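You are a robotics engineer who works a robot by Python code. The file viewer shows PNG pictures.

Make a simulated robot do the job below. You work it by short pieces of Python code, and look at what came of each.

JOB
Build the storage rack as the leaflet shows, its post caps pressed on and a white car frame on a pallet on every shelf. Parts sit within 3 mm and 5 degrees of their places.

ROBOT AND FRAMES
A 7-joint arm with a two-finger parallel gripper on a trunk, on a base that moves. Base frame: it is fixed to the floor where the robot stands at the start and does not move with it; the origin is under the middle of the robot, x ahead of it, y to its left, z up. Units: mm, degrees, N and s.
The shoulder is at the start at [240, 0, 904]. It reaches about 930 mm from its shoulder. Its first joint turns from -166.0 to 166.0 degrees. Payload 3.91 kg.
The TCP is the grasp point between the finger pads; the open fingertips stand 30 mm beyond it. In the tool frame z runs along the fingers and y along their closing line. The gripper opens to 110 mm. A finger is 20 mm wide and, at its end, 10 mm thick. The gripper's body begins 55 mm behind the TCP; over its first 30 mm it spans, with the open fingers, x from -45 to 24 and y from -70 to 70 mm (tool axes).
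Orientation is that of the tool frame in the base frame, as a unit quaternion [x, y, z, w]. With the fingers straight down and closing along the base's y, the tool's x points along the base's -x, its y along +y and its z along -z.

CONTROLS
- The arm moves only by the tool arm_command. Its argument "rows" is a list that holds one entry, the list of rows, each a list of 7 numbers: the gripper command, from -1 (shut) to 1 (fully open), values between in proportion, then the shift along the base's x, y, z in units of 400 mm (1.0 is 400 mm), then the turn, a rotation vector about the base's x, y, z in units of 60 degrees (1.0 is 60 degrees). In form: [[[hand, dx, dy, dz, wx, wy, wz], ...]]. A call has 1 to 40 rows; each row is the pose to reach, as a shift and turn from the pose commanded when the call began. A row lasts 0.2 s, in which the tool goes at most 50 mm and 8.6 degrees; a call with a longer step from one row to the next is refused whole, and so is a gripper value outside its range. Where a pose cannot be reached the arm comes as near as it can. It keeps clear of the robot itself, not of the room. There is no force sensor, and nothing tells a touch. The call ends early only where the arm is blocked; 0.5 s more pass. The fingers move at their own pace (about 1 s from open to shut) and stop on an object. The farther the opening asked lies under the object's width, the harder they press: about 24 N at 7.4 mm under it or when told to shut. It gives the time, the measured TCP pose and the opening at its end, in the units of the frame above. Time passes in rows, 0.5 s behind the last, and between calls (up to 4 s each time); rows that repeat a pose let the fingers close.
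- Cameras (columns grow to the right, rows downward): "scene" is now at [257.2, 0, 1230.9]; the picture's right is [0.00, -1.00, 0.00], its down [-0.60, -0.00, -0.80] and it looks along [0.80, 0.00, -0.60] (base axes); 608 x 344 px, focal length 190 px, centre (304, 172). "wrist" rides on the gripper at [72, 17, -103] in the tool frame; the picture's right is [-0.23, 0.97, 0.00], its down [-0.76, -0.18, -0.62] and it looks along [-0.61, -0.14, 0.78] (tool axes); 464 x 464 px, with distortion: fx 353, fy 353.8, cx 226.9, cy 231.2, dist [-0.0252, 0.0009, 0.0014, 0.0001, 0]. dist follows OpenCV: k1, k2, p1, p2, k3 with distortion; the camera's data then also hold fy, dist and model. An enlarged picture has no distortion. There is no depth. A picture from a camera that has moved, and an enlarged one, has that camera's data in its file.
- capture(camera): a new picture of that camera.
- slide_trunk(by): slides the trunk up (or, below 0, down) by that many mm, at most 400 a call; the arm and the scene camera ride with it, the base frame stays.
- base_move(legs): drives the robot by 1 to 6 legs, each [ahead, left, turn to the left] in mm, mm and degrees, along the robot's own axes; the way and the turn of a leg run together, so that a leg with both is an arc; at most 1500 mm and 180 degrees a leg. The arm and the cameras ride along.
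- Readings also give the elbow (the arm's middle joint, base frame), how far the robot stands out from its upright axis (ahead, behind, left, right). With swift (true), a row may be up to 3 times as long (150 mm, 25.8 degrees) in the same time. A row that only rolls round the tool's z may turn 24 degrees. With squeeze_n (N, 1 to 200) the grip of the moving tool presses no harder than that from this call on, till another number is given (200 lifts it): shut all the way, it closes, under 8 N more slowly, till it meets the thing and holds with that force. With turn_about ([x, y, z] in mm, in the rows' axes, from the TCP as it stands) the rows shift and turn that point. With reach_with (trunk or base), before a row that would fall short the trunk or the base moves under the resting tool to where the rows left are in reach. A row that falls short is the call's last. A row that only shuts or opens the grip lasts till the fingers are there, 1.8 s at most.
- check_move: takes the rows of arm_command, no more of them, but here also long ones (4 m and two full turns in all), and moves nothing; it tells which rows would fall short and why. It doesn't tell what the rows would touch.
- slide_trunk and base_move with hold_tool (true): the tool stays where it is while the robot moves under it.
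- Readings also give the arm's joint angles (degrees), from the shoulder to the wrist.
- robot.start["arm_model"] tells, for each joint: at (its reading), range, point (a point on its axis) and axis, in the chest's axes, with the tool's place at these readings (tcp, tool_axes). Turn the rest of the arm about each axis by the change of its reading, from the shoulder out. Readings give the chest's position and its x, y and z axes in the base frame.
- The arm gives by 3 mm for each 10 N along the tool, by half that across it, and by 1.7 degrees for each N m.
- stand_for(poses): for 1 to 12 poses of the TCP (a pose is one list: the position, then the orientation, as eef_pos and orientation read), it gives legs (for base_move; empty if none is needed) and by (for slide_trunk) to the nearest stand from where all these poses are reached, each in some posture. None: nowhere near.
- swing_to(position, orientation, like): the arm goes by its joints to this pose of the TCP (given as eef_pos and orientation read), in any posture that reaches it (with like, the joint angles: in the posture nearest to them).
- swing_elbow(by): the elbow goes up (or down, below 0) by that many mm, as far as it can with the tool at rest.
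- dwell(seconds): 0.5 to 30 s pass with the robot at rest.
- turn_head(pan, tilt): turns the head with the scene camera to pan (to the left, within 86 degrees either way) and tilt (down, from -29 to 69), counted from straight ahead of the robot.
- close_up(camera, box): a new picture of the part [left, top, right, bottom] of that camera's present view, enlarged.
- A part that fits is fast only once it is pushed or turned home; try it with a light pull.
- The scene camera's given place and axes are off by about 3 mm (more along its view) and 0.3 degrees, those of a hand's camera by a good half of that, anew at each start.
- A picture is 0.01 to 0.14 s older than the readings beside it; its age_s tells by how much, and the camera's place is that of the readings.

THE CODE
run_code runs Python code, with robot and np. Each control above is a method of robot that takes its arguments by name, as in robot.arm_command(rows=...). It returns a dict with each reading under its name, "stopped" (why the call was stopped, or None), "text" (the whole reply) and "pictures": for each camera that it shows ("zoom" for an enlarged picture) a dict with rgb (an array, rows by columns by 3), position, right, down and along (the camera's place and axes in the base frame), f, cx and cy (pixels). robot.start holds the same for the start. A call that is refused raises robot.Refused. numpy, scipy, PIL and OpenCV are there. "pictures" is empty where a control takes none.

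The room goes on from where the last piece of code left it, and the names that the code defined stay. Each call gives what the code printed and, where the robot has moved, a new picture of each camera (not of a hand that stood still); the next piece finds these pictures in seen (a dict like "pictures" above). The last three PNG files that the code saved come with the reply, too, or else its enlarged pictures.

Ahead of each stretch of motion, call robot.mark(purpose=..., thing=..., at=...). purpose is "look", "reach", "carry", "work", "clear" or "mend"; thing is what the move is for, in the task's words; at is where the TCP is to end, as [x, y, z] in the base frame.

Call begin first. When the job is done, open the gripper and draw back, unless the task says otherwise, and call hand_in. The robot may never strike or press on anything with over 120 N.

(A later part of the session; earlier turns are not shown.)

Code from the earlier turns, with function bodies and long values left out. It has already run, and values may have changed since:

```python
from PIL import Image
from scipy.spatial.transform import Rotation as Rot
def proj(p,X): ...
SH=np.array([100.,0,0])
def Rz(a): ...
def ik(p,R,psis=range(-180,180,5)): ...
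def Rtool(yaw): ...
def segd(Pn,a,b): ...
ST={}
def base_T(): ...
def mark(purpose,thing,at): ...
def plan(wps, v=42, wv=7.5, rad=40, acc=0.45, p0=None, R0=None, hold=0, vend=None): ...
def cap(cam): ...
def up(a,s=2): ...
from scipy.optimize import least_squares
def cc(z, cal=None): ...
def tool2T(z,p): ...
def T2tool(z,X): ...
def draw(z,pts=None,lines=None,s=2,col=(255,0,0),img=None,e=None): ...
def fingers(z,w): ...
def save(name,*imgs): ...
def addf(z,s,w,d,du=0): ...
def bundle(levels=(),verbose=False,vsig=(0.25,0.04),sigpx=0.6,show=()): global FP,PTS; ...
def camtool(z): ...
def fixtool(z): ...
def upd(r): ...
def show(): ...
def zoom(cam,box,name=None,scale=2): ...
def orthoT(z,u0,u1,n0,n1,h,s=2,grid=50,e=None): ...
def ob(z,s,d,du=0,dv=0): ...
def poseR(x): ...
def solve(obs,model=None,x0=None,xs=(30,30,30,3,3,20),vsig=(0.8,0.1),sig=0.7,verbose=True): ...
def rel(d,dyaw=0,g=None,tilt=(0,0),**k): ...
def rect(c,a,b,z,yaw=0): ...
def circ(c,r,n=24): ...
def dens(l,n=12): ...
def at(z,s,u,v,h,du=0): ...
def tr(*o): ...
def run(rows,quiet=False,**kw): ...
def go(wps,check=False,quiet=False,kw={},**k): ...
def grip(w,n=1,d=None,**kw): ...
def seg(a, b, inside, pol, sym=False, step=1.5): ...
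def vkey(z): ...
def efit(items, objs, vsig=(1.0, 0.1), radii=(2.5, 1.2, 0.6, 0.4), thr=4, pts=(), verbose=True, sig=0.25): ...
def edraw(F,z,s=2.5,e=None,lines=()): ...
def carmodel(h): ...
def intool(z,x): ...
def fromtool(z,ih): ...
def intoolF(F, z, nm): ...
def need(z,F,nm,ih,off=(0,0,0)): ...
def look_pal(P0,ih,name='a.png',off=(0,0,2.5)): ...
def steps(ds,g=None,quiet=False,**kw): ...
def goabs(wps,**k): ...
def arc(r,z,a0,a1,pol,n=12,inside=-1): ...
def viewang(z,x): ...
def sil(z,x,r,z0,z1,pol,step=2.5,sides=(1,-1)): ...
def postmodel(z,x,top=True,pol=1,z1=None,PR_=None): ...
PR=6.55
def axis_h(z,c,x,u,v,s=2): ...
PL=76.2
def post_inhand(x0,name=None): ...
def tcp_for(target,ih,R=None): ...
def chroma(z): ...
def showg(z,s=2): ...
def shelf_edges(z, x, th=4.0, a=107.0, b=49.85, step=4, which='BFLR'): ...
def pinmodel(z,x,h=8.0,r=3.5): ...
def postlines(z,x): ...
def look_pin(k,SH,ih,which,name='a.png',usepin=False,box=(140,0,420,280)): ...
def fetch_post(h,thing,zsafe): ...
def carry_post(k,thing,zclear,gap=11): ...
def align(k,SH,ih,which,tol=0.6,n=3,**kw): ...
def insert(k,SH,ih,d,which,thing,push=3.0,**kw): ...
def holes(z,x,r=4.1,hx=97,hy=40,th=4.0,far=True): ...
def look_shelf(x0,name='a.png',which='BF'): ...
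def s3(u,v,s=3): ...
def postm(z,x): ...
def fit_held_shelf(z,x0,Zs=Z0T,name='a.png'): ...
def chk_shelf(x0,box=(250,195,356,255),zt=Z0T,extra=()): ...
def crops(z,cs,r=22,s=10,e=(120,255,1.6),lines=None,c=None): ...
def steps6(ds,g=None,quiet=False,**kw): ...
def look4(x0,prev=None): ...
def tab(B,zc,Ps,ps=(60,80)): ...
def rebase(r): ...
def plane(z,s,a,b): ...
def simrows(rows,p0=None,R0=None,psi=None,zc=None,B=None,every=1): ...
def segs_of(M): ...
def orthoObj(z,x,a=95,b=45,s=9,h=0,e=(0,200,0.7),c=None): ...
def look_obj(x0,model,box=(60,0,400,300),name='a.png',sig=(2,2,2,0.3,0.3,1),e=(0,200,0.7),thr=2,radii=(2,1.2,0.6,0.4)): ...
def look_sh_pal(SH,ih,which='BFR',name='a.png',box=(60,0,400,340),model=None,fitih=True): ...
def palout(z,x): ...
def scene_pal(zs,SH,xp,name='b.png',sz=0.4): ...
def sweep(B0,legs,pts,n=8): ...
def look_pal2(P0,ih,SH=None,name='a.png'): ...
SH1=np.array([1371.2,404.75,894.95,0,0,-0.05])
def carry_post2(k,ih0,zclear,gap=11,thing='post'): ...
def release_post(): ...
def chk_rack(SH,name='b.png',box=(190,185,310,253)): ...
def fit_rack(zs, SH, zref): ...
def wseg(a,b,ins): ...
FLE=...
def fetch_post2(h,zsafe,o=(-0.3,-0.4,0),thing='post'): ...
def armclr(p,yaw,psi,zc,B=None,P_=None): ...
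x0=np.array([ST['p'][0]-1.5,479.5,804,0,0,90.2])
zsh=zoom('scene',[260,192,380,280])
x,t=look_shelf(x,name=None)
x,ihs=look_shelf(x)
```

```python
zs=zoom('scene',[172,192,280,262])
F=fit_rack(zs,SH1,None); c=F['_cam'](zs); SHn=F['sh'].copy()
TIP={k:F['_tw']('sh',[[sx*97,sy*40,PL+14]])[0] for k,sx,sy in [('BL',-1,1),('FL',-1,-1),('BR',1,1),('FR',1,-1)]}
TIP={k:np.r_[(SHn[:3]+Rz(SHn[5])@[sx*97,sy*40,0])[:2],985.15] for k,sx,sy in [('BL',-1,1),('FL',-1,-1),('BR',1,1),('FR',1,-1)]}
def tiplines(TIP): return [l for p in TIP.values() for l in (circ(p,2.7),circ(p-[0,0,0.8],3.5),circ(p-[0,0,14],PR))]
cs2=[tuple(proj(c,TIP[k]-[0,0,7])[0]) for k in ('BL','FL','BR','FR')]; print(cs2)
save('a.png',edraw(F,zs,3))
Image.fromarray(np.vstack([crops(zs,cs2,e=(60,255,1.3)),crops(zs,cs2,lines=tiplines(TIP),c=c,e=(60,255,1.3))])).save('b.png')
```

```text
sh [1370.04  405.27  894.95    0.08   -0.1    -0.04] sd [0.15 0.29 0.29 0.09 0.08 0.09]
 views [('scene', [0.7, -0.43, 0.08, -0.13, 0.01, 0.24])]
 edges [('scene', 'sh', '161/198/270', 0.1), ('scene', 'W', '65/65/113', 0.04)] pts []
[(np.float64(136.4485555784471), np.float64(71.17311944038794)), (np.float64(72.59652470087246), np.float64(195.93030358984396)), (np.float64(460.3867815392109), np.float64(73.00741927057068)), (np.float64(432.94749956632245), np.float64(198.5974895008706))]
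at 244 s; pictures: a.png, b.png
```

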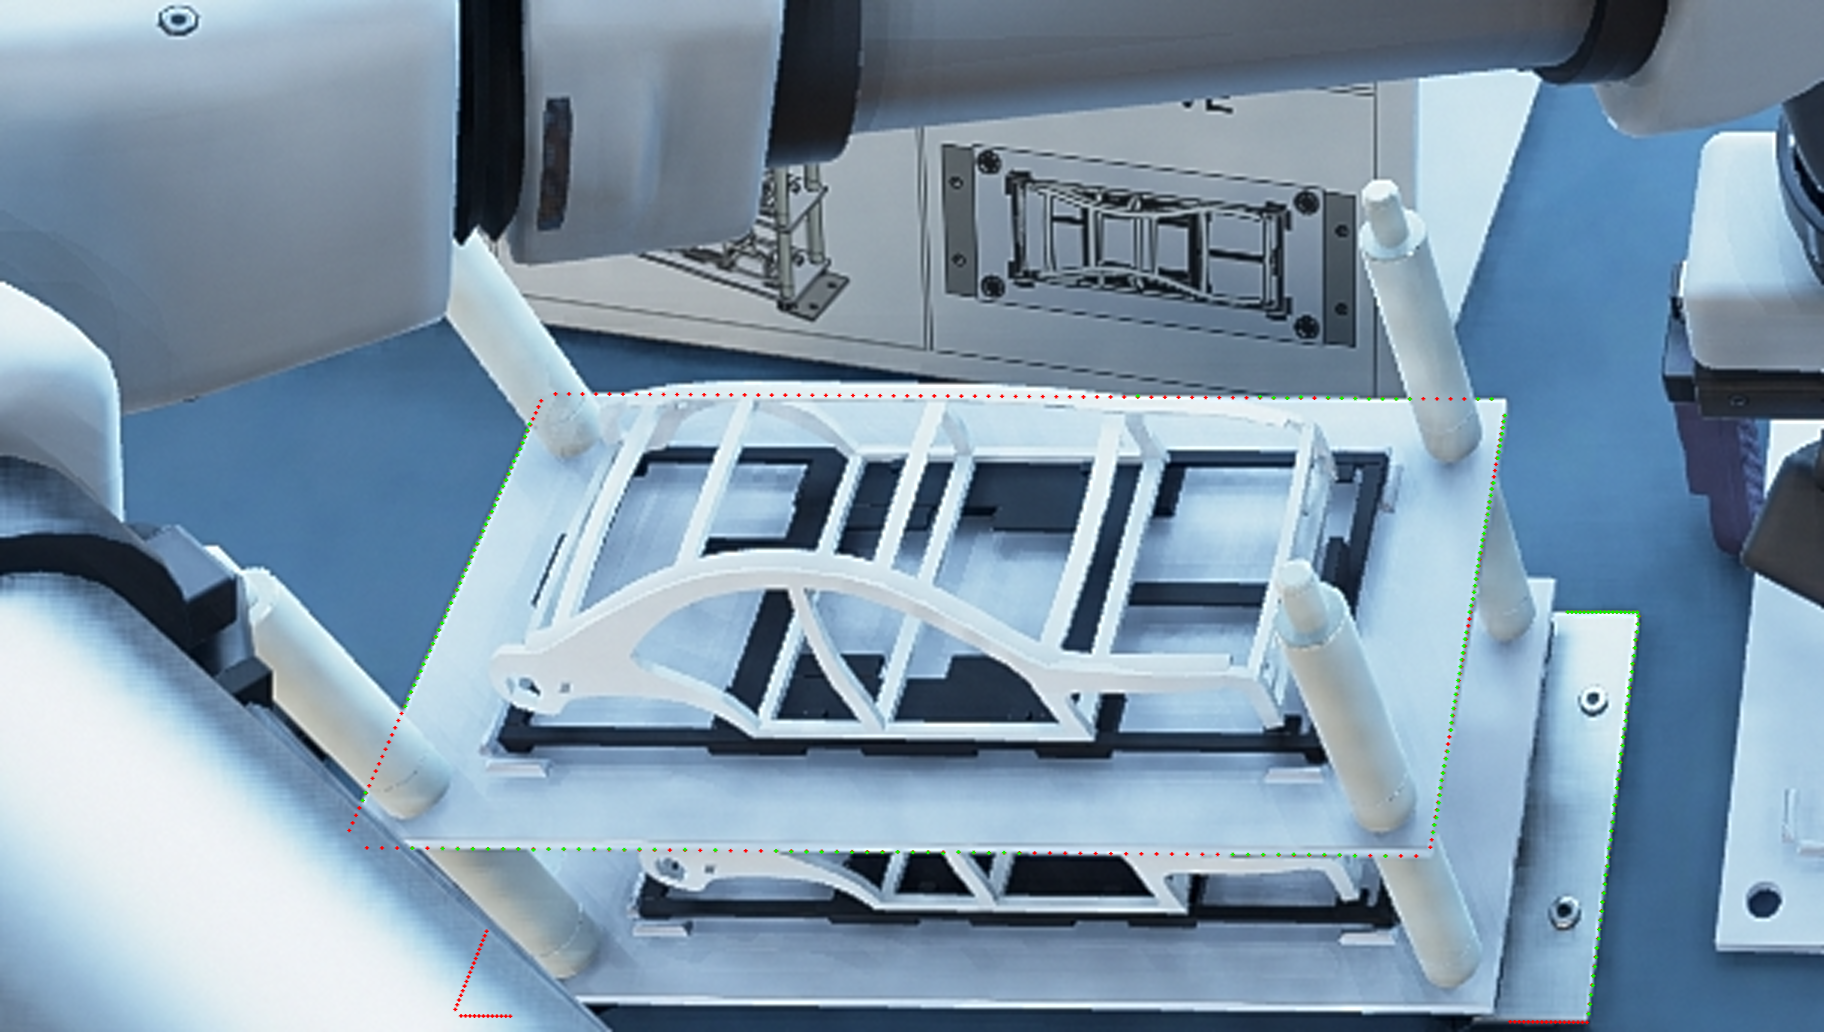

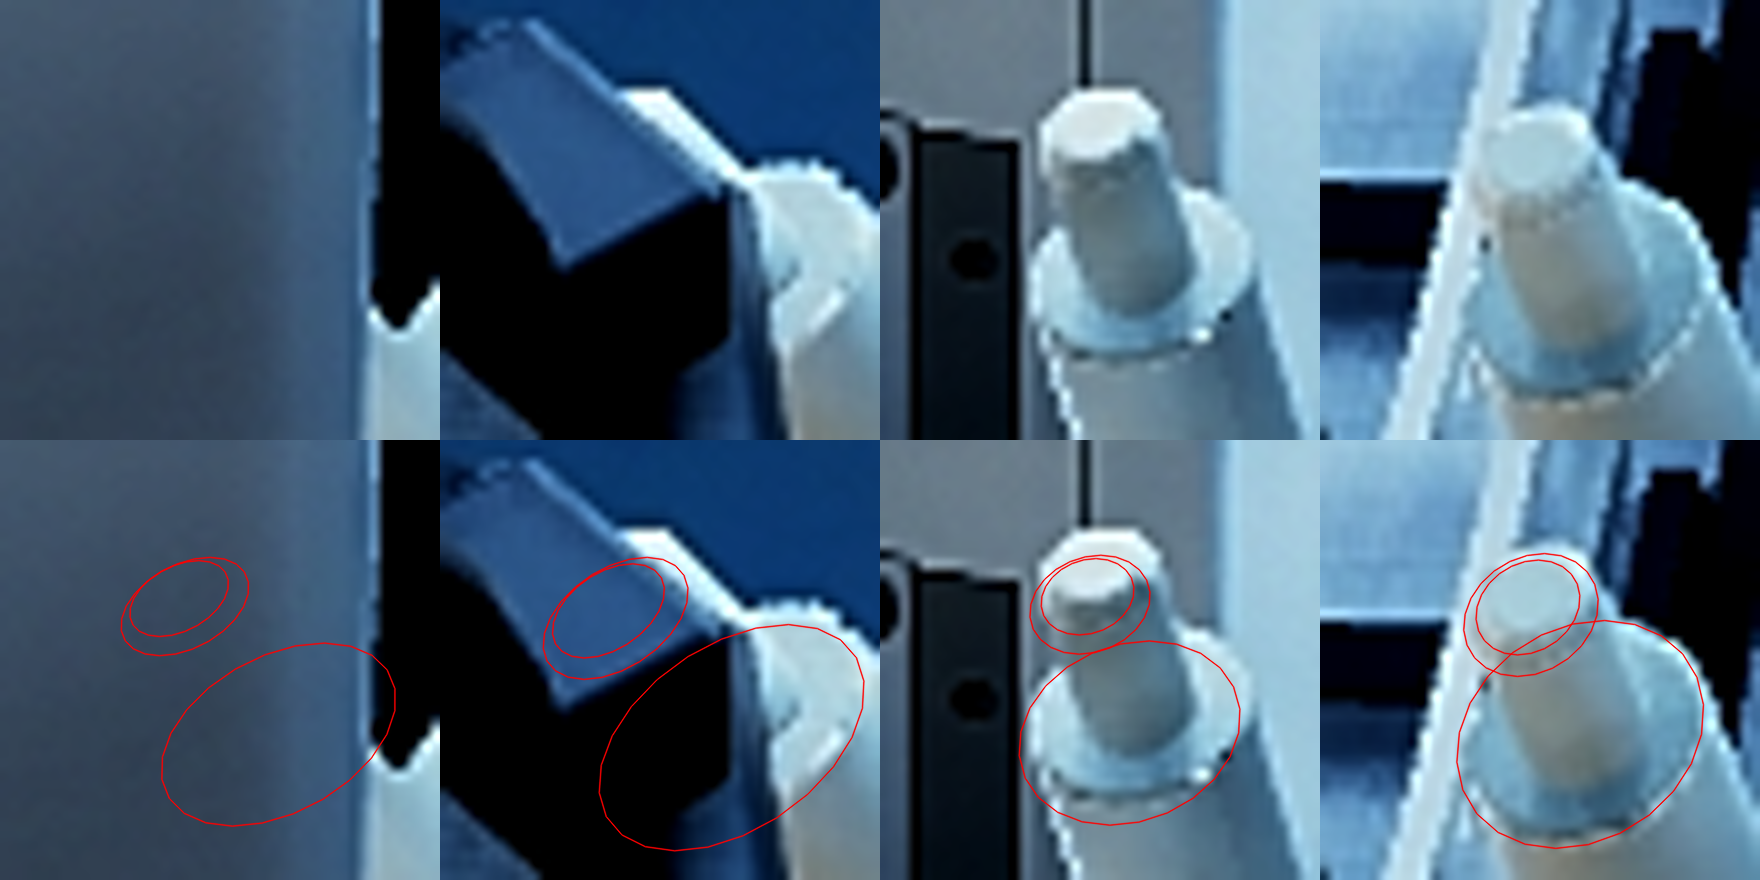

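```python
def vis(p,yaw,psi,pts):
    B=base_T(); zc=ST['r']['chest position'][2]; Rb=Rz(B[2]); c0=np.array([B[0],B[1],zc])+Rb@[140,0,0]; R=Rtool(yaw)
    o=[x for x in ik(Rb.T@(np.array(p,float)-c0),Rb.T@R,[psi]) if x[1][4]>0 and x[1][5]>0 and x[1][1]>0]
    if not o: return None
    o=o[0]; e=c0+Rb@o[3]; w=c0+Rb@o[4]; s=c0+Rb@SH; cam=cc(zs)['position']; out=[]; p=np.array(p,float)
    for q in pts:
        L=np.linspace(0,1,80)[:,None]*(cam-q)+q
        a=min(segd(L,s,e)-72,segd(L,e,e+(w-e)*0.45)-75,segd(L,e,w)-45,segd(L,w,p+[0,0,110])-55)
        Lt=(L-p)@R
        bd=lambda lo,hi:np.linalg.norm(np.maximum(np.maximum(np.array(lo)-Lt,Lt-np.array(hi)),0),axis=1).min()
        out.append(round(min(a,bd((-107,-50,25),(107,50,33)),bd((-45,-70,-120),(24,70,30)),bd((55,0,-130),(100,35,-85)))))
    return out
tp=[TIP[k] for k in ('BL','FL','BR','FR')]
for p,yaw in [((1580,475,1000),90),((1580,470,1050),95),((1560,455,1060),105),((1520,445,1060),115),((1480,435,1060),135),((1371,405,1060),180),((1371,405,1020),180)]:
    print(p,yaw,[vis(p,yaw,ps,tp) for ps in (72,78)])
```

```text
(1580, 475, 1000) 90 [[-11, -23, 42, 23], [-20, -21, 42, 27]]
(1580, 470, 1050) 95 [[4, -18, 39, 25], [-3, -18, 39, 27]]
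(1560, 455, 1060) 105 [[1, -1, 16, 35], [-5, -1, 16, 37]]
(1520, 445, 1060) 115 [[5, 19, 0, 29], [0, 14, 0, 29]]
(1480, 435, 1060) 135 [[20, 22, 0, 15], [16, 18, 0, 15]]
(1371, 405, 1060) 180 [[0, 6, 2, 11], [0, 6, 2, 11]]
(1371, 405, 1020) 180 [[-4, 0, 0, 0], [-4, 0, 0, 0]]
at 244 s; pictures: none, as the robot has not moved
```

```python
zT1,FT1=zs,F
mark('carry','second shelf',[1370.5,405.3,1002])
p=ST['p']
wps=[((p[0]+3,p[1]-2,900),89.6,88),((1582,470,1052),96,88),((1500,440,1062),125,88)]
simrows(plan(wps,rad=[30,35]),every=2)
go(wps,rad=[30,35],check=True)
zs=zoom('scene',[172,192,280,262])
F=fit_rack(zs,SHn,None); c=F['_cam'](zs)
cs2=[tuple(proj(c,TIP[k]-[0,0,7])[0]) for k in ('BL','FL','BR','FR')]
save('a.png',edraw(F,zs,3))
Image.fromarray(np.vstack([crops(zs,cs2,e=(60,255,1.3)),crops(zs,cs2,lines=tiplines(TIP),c=c,e=(60,255,1.3))])).save('b.png')
```

```text
0 [1575.  480.  839.] yaw 90 q [-64, 100, 110, 129, 95, 68, 117] elb [1296.  298. 1181.] arm clr 138 hand clr 72
2 [1578.  478.  900.] yaw 90 q [-67, 105, 101, 131, 86, 72, 119] elb [1294.  282. 1215.] arm clr 161 hand clr 86
4 [1580.  474.  977.] yaw 93 q [-70, 110, 89, 132, 74, 77, 119] elb [1297.  260. 1253.] arm clr 195 hand clr 117
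6 [1573.  467. 1050.] yaw 99 q [-75, 114, 78, 129, 64, 83, 117] elb [1299.  233. 1283.] arm clr 238 hand clr 154
8 [1535.  453. 1058.] yaw 113 q [-83, 115, 77, 130, 63, 84, 109] elb [1288.  189. 1287.] arm clr 239 hand clr 167
10 [1504.  441. 1062.] yaw 124 q [-89, 115, 76, 131, 62, 84, 104] elb [1283.  156. 1288.] arm clr 242 hand clr 163
11 [1500.  440. 1062.] yaw 125 q [-89, 115, 76, 131, 62, 84, 103] elb [1283.  151. 1288.] arm clr 243 hand clr 161
t 247.3 p [1498.57  439.8  1060.72] eef [1498.47  438.92 1060.4 ] yaw 125.13 zaxis deg [0.1  0.42] w 99.0 | q [-88. 109.  74. 131.  65.  89. 100.] elb [1268.  159. 1256.] chest z 1129.1 stopped None
   meas-cmd [-2.57  1.32 -0.2 ] eef-cmd [-2.66  0.45 -0.52] rot [0.42 0.02 0.57]
sh [1370.54  405.06  894.74    0.13   -0.21   -0.11] sd [0.17 0.39 0.25 0.08 0.07 0.1 ]
 views [('scene', [-0.99, 0.43, 1.29, -0.09, 0.1, 0.13])]
 edges [('scene', 'sh', '125/146/270', 0.07), ('scene', 'W', '66/67/113', 0.06)] pts []
at 247 s; pictures: scene, wrist, a.png, b.png
```

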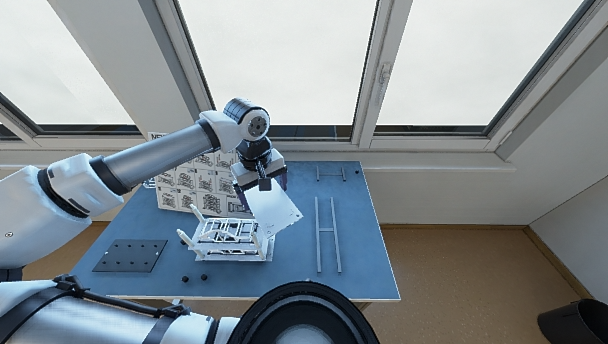

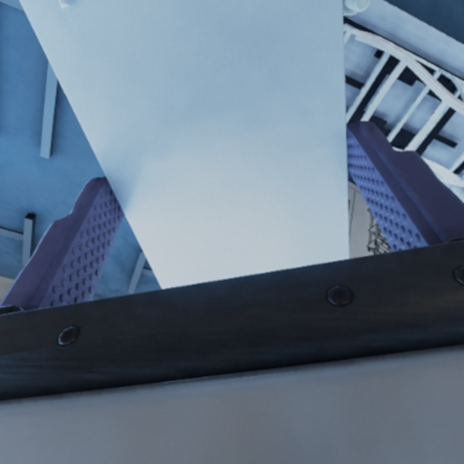

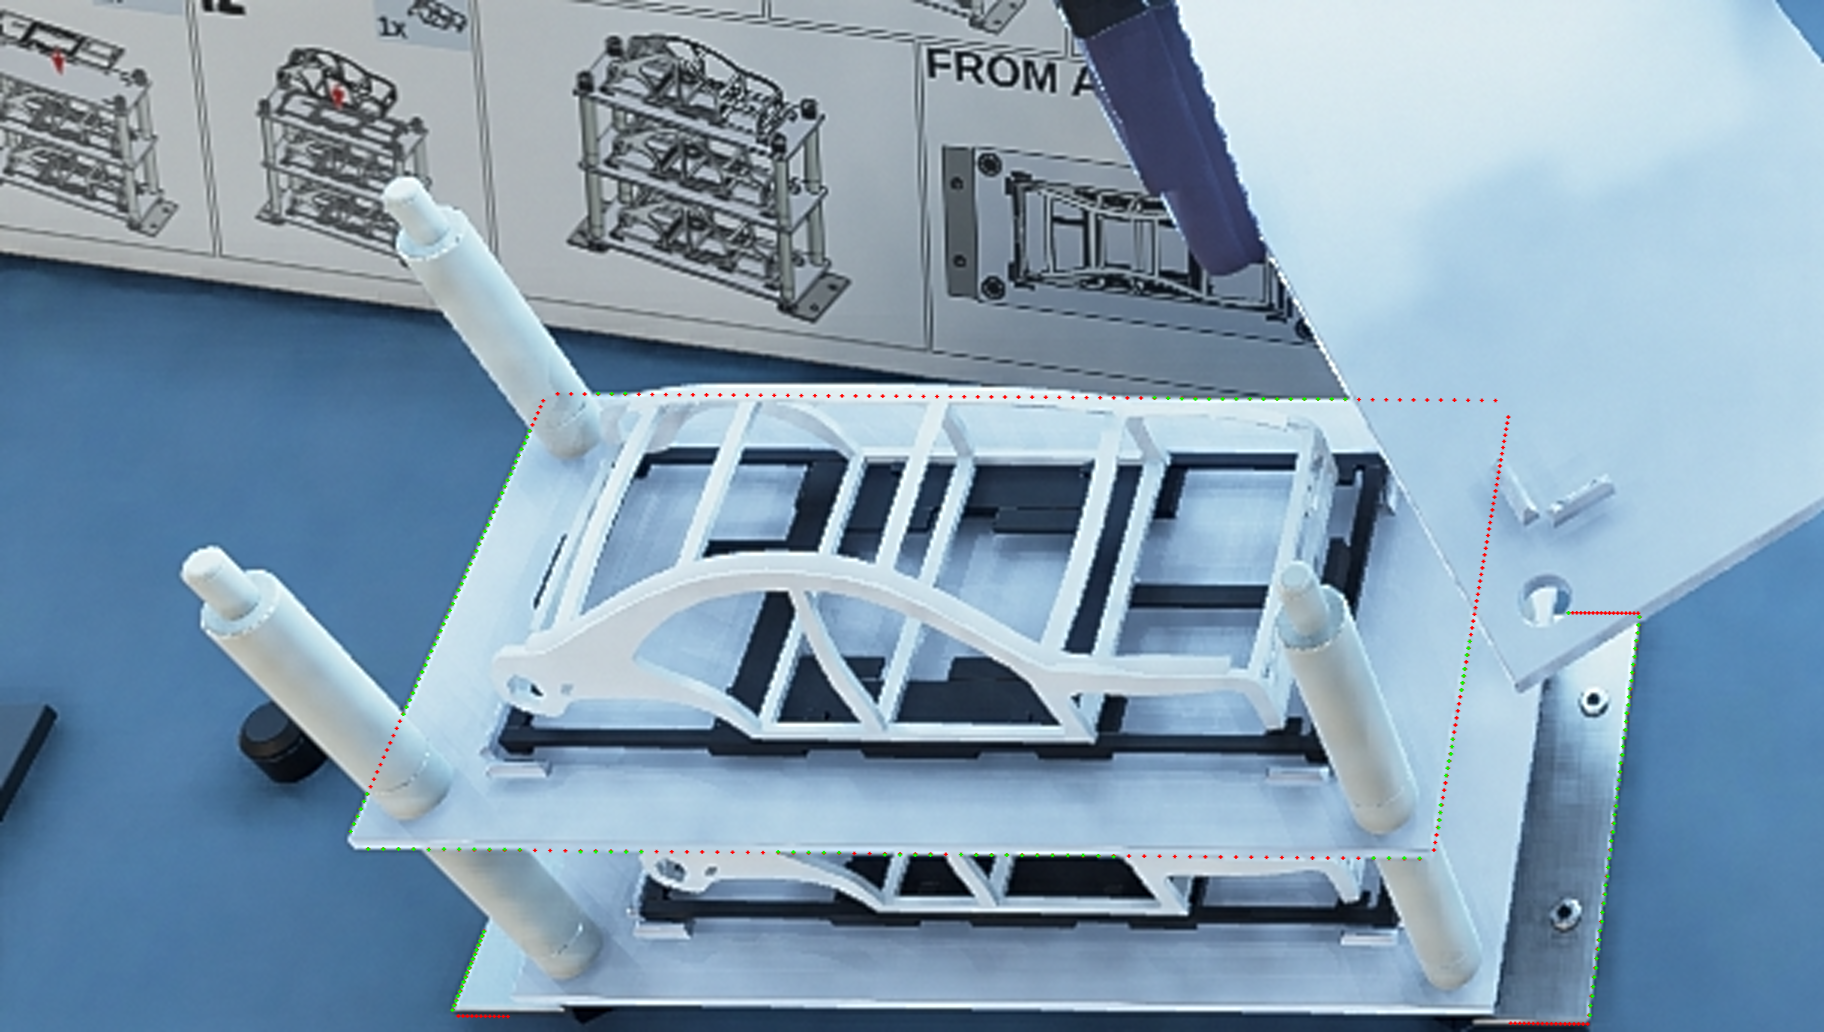

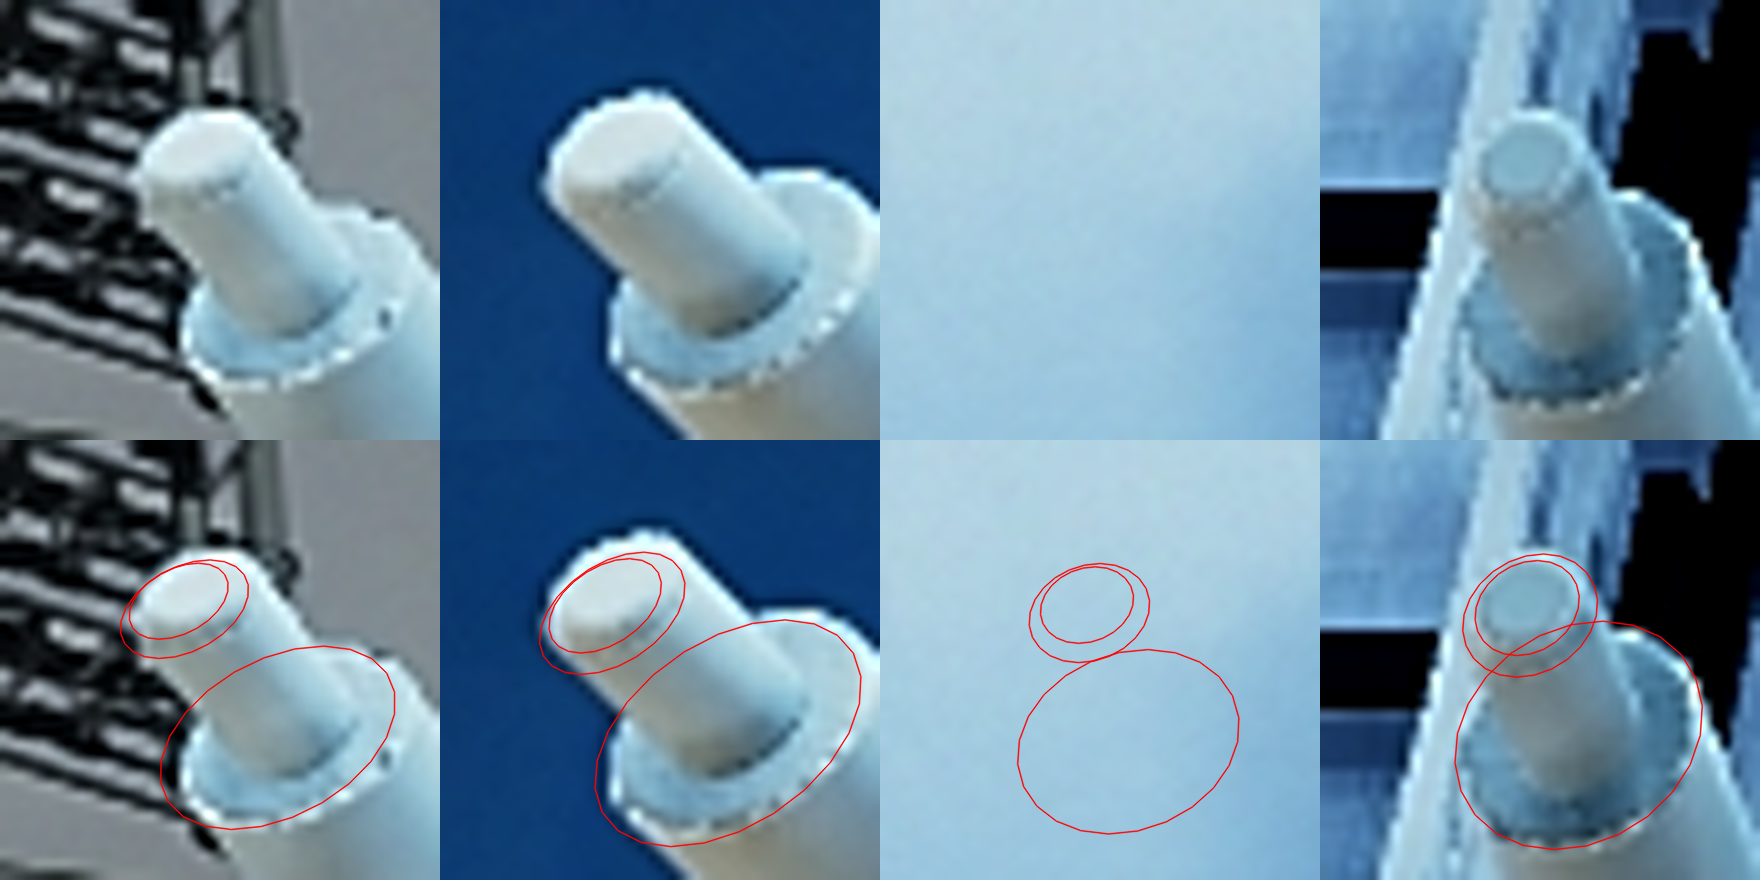

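```python
def tipmodel(z,x):   # origin: the middle of the tip's top
    a,_=viewang(z,x)
    return sil(z,x,3.5,-7,-1.5,1,0.7)+arc(3.3,-0.6,a+100,a+260,1,16)+arc(PR,-14,a+95,a+135,1,6)+arc(PR,-14,a-135,a-95,1,6)+sil(z,x,PR,-30,-15,1,1.5)
zT2=zs
ob={'sh':(np.array([1370.5,405.1,894.95,0,0,-0.05]),[1,1,0.2,0.05,0.05,0.3])}; it=[]
for z in (zT1,zT2): it+=[(z,'sh',shelf_edges(z,ob['sh'][0],step=3)),(z,'W',FLE)]
ini={'BL':(0.7,0.5),'FL':(0.1,1.2),'BR':(0.3,1.6),'FR':(0.1,0.4)}
for k,zz in [('BL',[zT2]),('FL',[zT2]),('BR',[zT1]),('FR',[zT1,zT2])]:
    x0=np.r_[TIP[k]+[*ini[k],0],0,0,0]; ob[k]=(x0,[2,2,0.01,0.3,0.3,0.001])
    for z in zz: it.append((z,k,tipmodel(z,x0)))
F=efit(it,ob,vsig=(1.0,0.12),radii=(1.5,1.0,0.6,0.5))
TP={k:F[k][:3].copy() for k in ini}
def bestrect(TP):
    H={'BL':(-97,40),'FL':(-97,-40),'BR':(97,40),'FR':(97,-40)}
    f=lambda x:np.concatenate([TP[k][:2]-(x[:2]+(Rz(x[2])@[*H[k],0])[:2]) for k in H]); s=least_squares(f,[1371,405,0]); print('rect',s.x,dict(zip(H,f(s.x).reshape(4,2).round(2).tolist()))); return s.x
RT2=bestrect(TP)
rows_=[]
for z in (zT1,zT2):
    c=F['_cam'](z); cs2=[tuple(proj(c,TP[k]-[0,0,7])[0]) for k in ('BL','FL','BR','FR')]; rows_.append(crops(z,cs2,lines=tiplines(TP),c=c,e=(60,255,1.3)))
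Image.fromarray(np.vstack(rows_)).save('b.png')
```

```text
sh [1370.16  404.68  894.66    0.07   -0.14    0.16] sd [0.09 0.12 0.17 0.04 0.04 0.04]
BL [1272.83  445.46  985.15   -0.04   -0.06    0.  ] sd [0.18 0.17 0.01 0.25 0.25 0.  ]
FL [1272.29  365.72  985.15   -0.13   -0.03    0.  ] sd [0.19 0.19 0.01 0.23 0.26 0.  ]
BR [1466.91  446.48  985.15   -0.15    0.19   -0.  ] sd [0.17 0.19 0.01 0.28 0.25 0.  ]
FR [1467.18  365.09  985.15   -0.19    0.13   -0.  ] sd [0.18 0.2  0.01 0.27 0.23 0.  ]
 views [('scene', [-0.59, -1.1, 0.87, -0.16, -0.01, -0.08]), ('scene', [0.68, 1.0, 0.04, 0.0, -0.05, 0.08])]
 edges [('scene', 'sh', '139/196/270', 0.11), ('scene', 'W', '58/65/113', 0.08), ('scene', 'sh', '122/148/270', 0.09), ('scene', 'W', '66/78/113', 0.13), ('scene', 'BL', '42/62/62', 0.09), ('scene', 'FL', '52/62/62', 0.09), ('scene', 'BR', '30/45/62', 0.09), ('scene', 'FR', '25/37/62', 0.12), ('scene', 'FR', '23/31/62', 0.13)] pts []
rect [1369.8   405.69    0.03] {'BL': [0.05, -0.16], 'FL': [-0.53, 0.09], 'BR': [0.13, 0.73], 'FR': [0.35, -0.66]}
at 247 s; pictures: b.png
```

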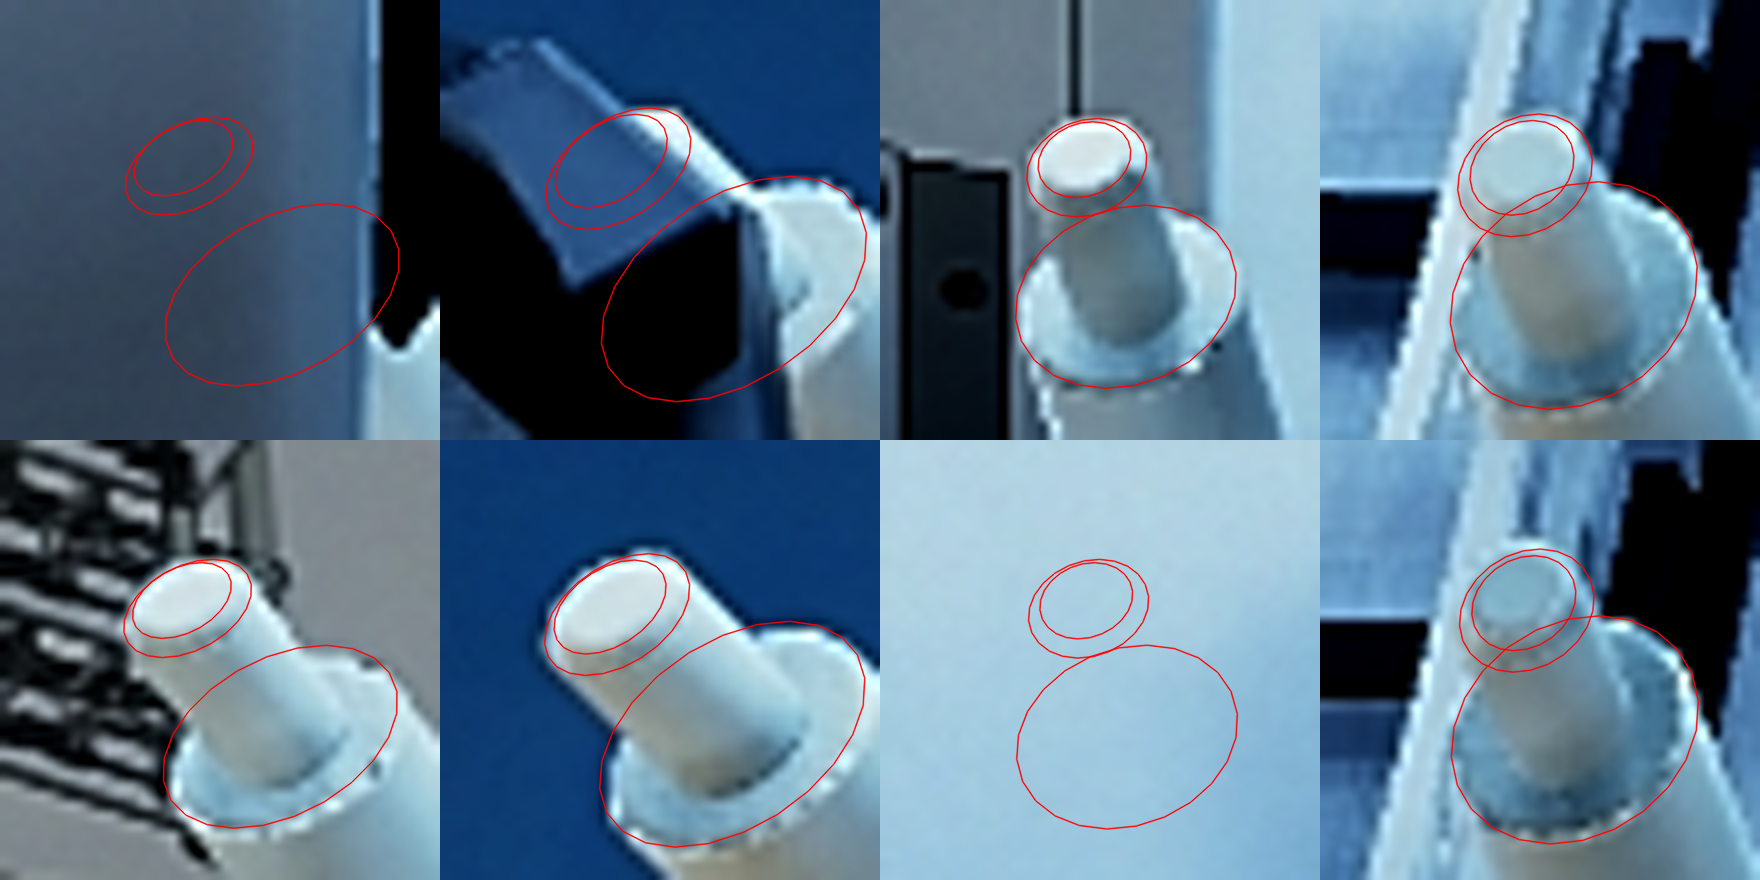

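```python
SH1b=F['sh'].copy()
x,ihs2=look_shelf(fromtool(cap('wrist'),ihs),name=None); print(np.degrees(Rot.from_matrix(ihs2[1]@ihs[1].T).as_rotvec()))
tg=np.array([RT2[0]-0.3,RT2[1],985.15+4+8+27.0])
goabs([((tg[0]+12,tg[1]+3,1058),172,88),(tg+[0,0,14],180,88),(tg,180,88)],rad=[20,8],vend=6,check=True)
def look_top(x0,sz=0.6,st=0.25):
    z=zoom('scene',[172,192,280,262]); x0=np.array(x0,float)
    it=[(z,'s1',shelf_edges(z,SH1b,step=3,which='FR')),(z,'W',FLE),(z,'sh',shelf_edges(z,x0,step=2.5)+holes(z,x0,r=3.95))]
    ob={'s1':(SH1b,[0.15,0.15,0.1,0.03,0.03,0.05]),'sh':(x0,[2,2,sz,st,st,0.6])}
    F=efit(it,ob,vsig=(1.0,0.12)); c=F['_cam'](z)
    H={'BL':(-97,40),'FL':(-97,-40),'BR':(97,40),'FR':(97,-40)}; hb={k:F['_tw']('sh',[[*H[k],-4]])[0] for k in H}
    print('tip-hole',{k:(TP[k]-hb[k]).round(1).tolist() for k in H})
    cs2=[tuple(proj(c,TP[k]+[0,0,0])[0]) for k in H]
    L=tiplines(TP)+[F['_tw']('sh',circ([*H[k],h],3.95)) for k in H for h in (-4,)]
    save('a.png',edraw(F,z,3)); Image.fromarray(np.vstack([crops(z,cs2,e=(60,255,1.3)),crops(z,cs2,lines=L,c=c,e=(60,255,1.3))])).save('b.png')
    return F,z
xw=fromtool(cap('wrist'),ihs); print(xw)
F,z=look_top([xw[0],xw[1],xw[2],0,0,0])
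```

```text
shelf [1498.89  439.76 1033.65    0.83   -0.25  125.08] in tool [ 0.35 -0.09 27.07] 80/83
[ 0.   -0.01 -0.03]
t 250.3 p [1368.86  407.19 1026.66] eef [1369.32  407.55 1026.8 ] yaw -179.84 zaxis deg [-0.38  0.07] w 99.0 | q [-104.  106.   81.  127.   72.   88.   68.] elb [1265.   62. 1236.] chest z 1129.3 stopped None
   meas-cmd [-2.15  0.7   1.31] eef-cmd [-1.69  1.06  1.45] rot [0.12 0.34 0.41]
[1369.16  407.23  999.67    0.42    0.62 -179.92]
s1 [1370.19  404.61  894.64    0.07   -0.15    0.19] sd [0.1  0.1  0.1  0.03 0.03 0.03]
sh [1367.97  406.1   999.12    0.35    0.27    0.08] sd [0.19 0.25 0.31 0.09 0.08 0.05]
 views [('scene', [-0.8, -0.32, -0.13, -0.05, 0.0, -0.14])]
 edges [('scene', 's1', '89/115/135', 0.15), ('scene', 'W', '83/95/113', 0.07), ('scene', 'sh', '242/269/360', 0.07)] pts []
tip-hole {'BL': [1.9, -0.5, -10.7], 'FL': [1.3, -0.3, -10.2], 'BR': [2.0, 0.2, -9.8], 'FR': [2.2, -1.2, -9.3]}
at 250 s; pictures: scene, wrist, a.png, b.png
```

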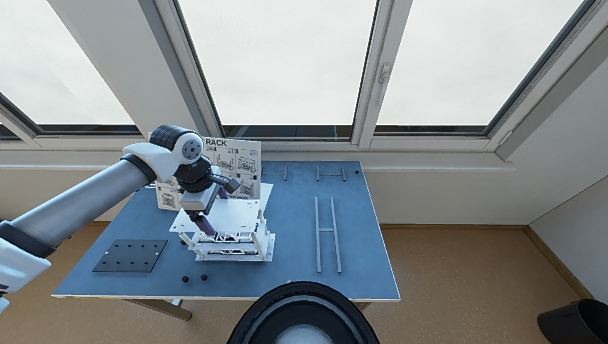

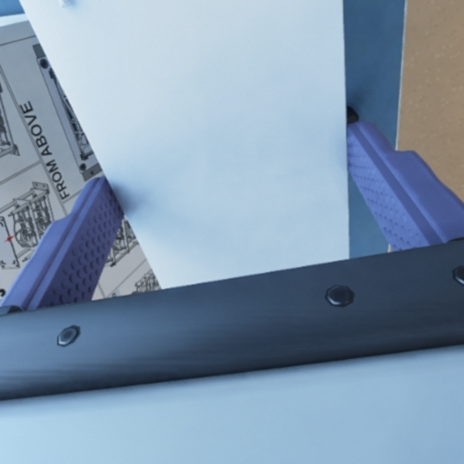

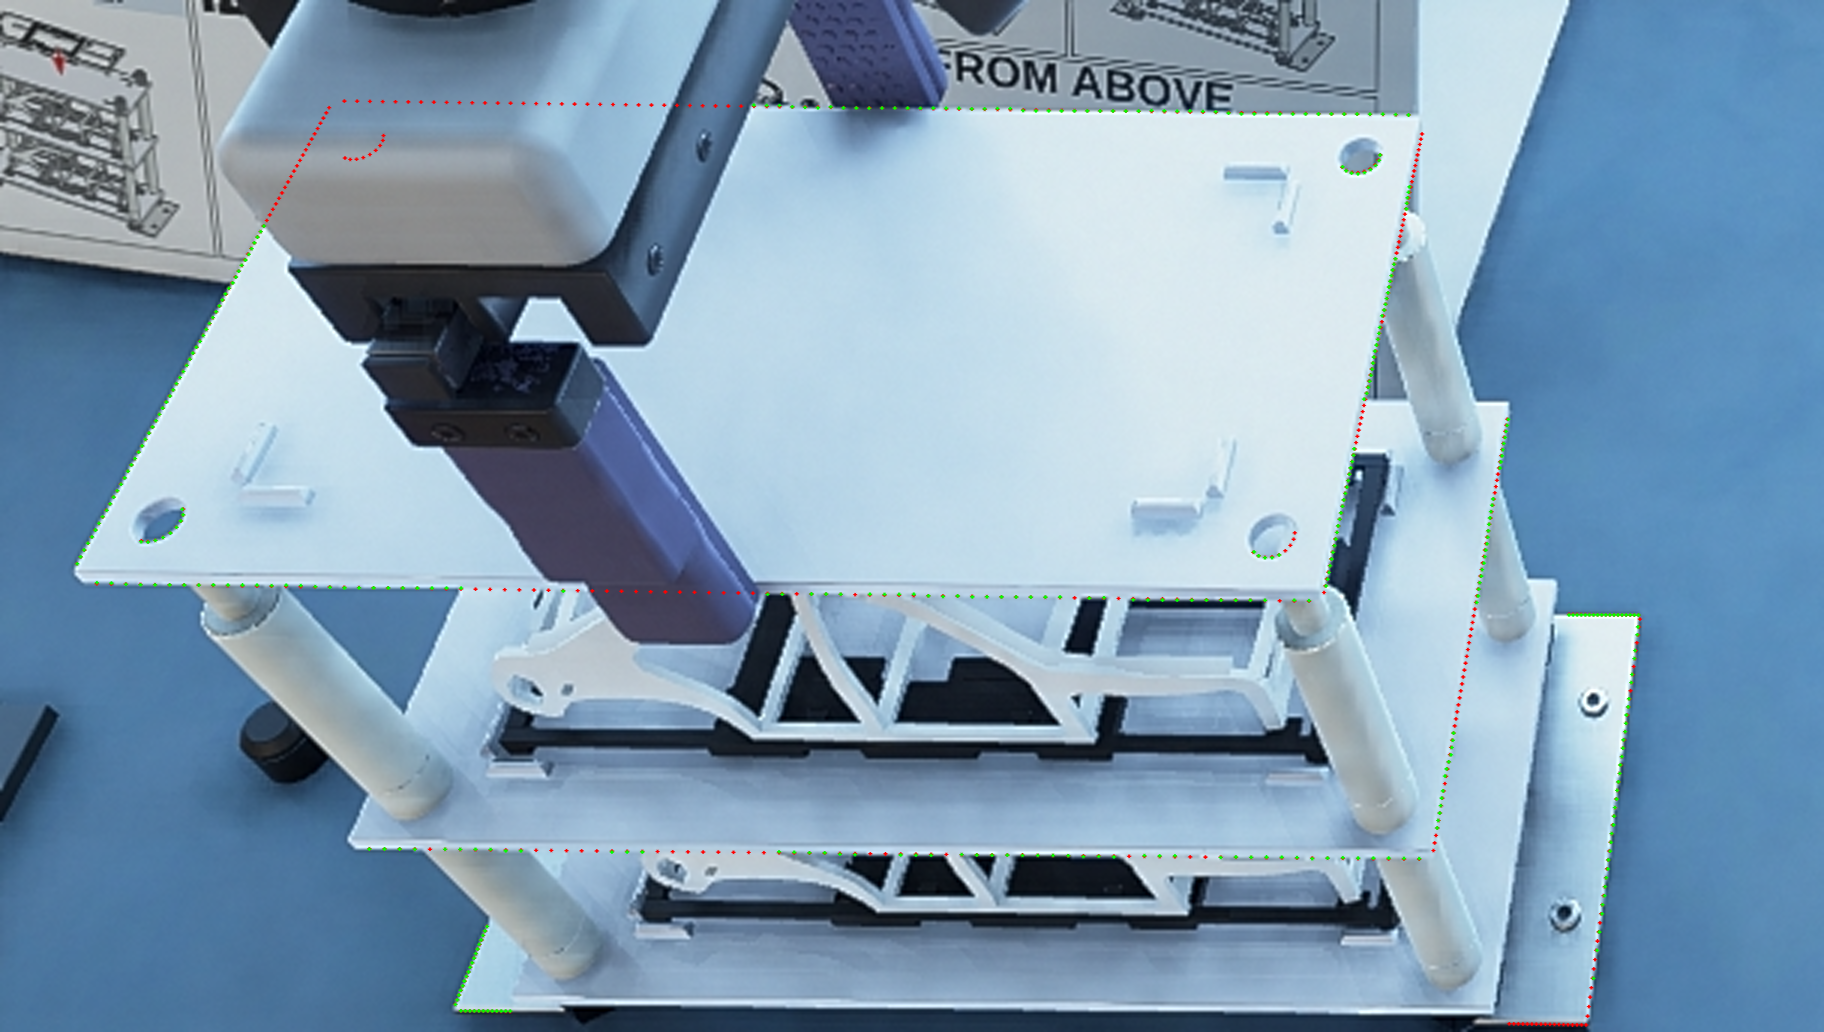

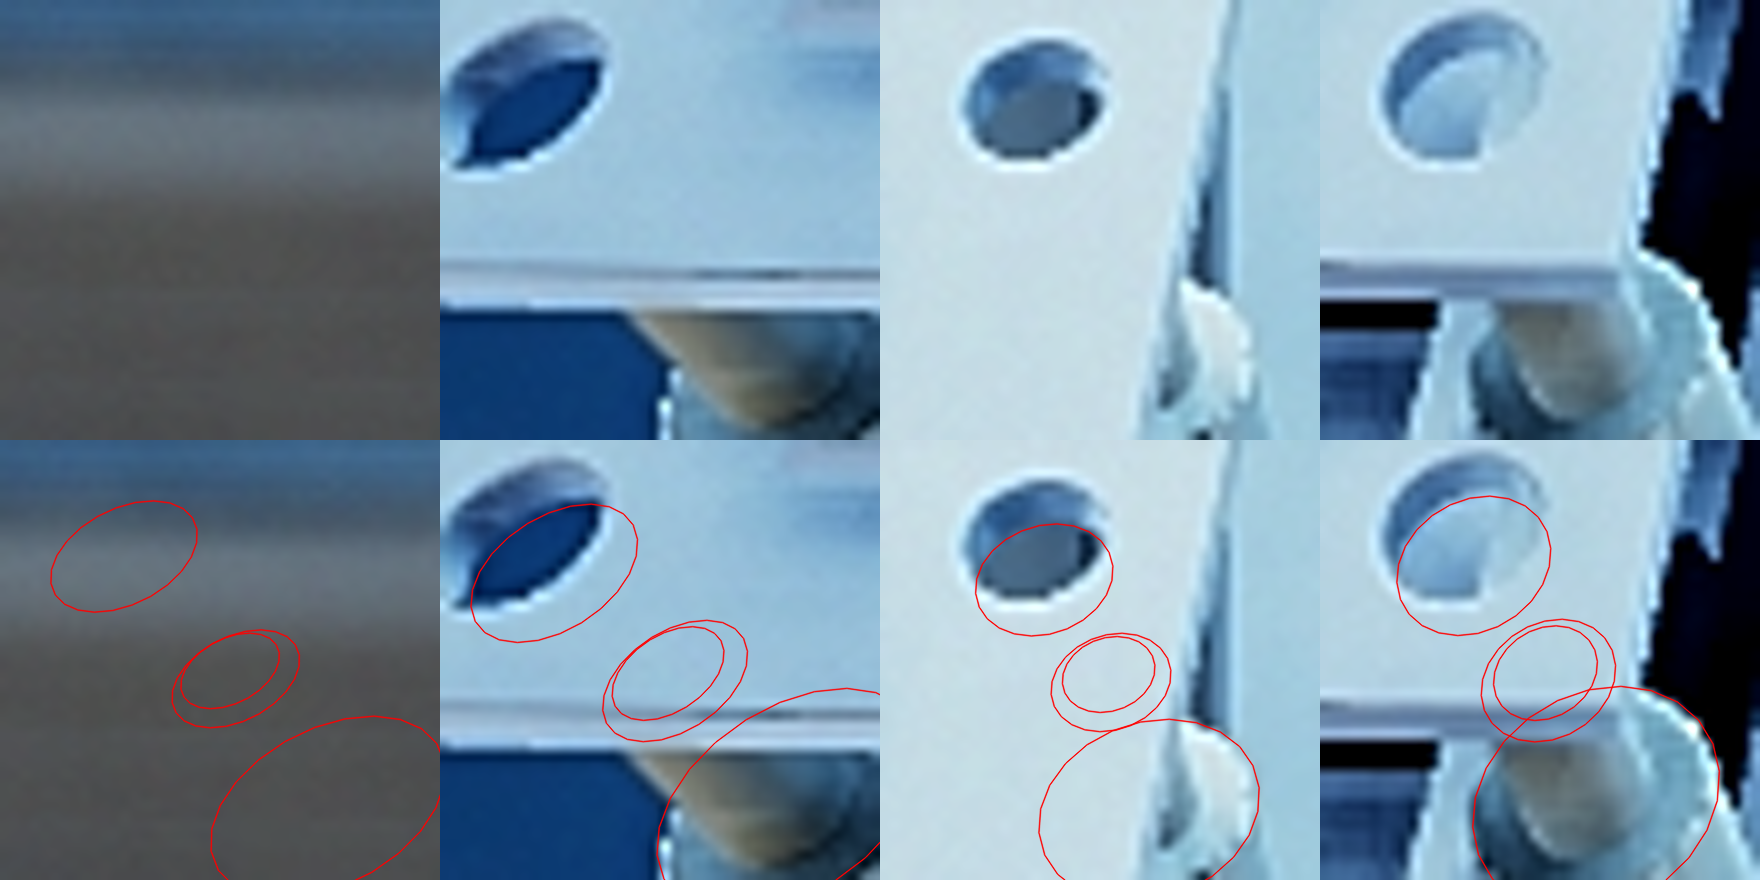

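```python
steps6([(1.3,-0.2,-3,-0.4,0,-0.05),(1.3,-0.2,-6,-0.4,0,-0.05),(1.3,-0.2,-7.8,-0.4,0,-0.05)])
xw=fromtool(cap('wrist'),ihs); print(xw)
F,z=look_top([1369.8,405.7,991.3,0,0.2,0],sz=0.8)
```

```text
t 251.2 p [1371.02  407.47 1018.21] eef [1371.06  405.34 1018.4 ] yaw 179.94 zaxis deg [-0.35  0.01] w 99.0 | q [-104.  106.   82.  127.   73.   87.   67.] elb [1263.   62. 1237.] chest z 1129.3 stopped None
   meas-cmd [-1.29  1.19  0.66] eef-cmd [-1.24 -0.95  0.85] rot [0.46 0.32 0.24]
[1371.33  407.49  991.23    0.36    0.59  179.86]
s1 [1370.22  404.59  894.64    0.07   -0.14    0.19] sd [0.1  0.1  0.1  0.03 0.03 0.04]
sh [1369.89  405.37  990.72    0.42    0.39    0.08] sd [0.19 0.26 0.34 0.09 0.08 0.05]
 views [('scene', [-0.97, -0.49, 0.09, -0.06, 0.01, -0.15])]
 edges [('scene', 's1', '83/106/135', 0.14), ('scene', 'W', '86/95/113', 0.07), ('scene', 'sh', '219/259/360', 0.08)] pts []
tip-hole {'BL': [0.0, 0.2, -2.5], 'FL': [-0.6, 0.4, -1.9], 'BR': [0.1, 0.9, -1.2], 'FR': [0.3, -0.5, -0.6]}
at 251 s; pictures: scene, wrist, a.png, b.png
```

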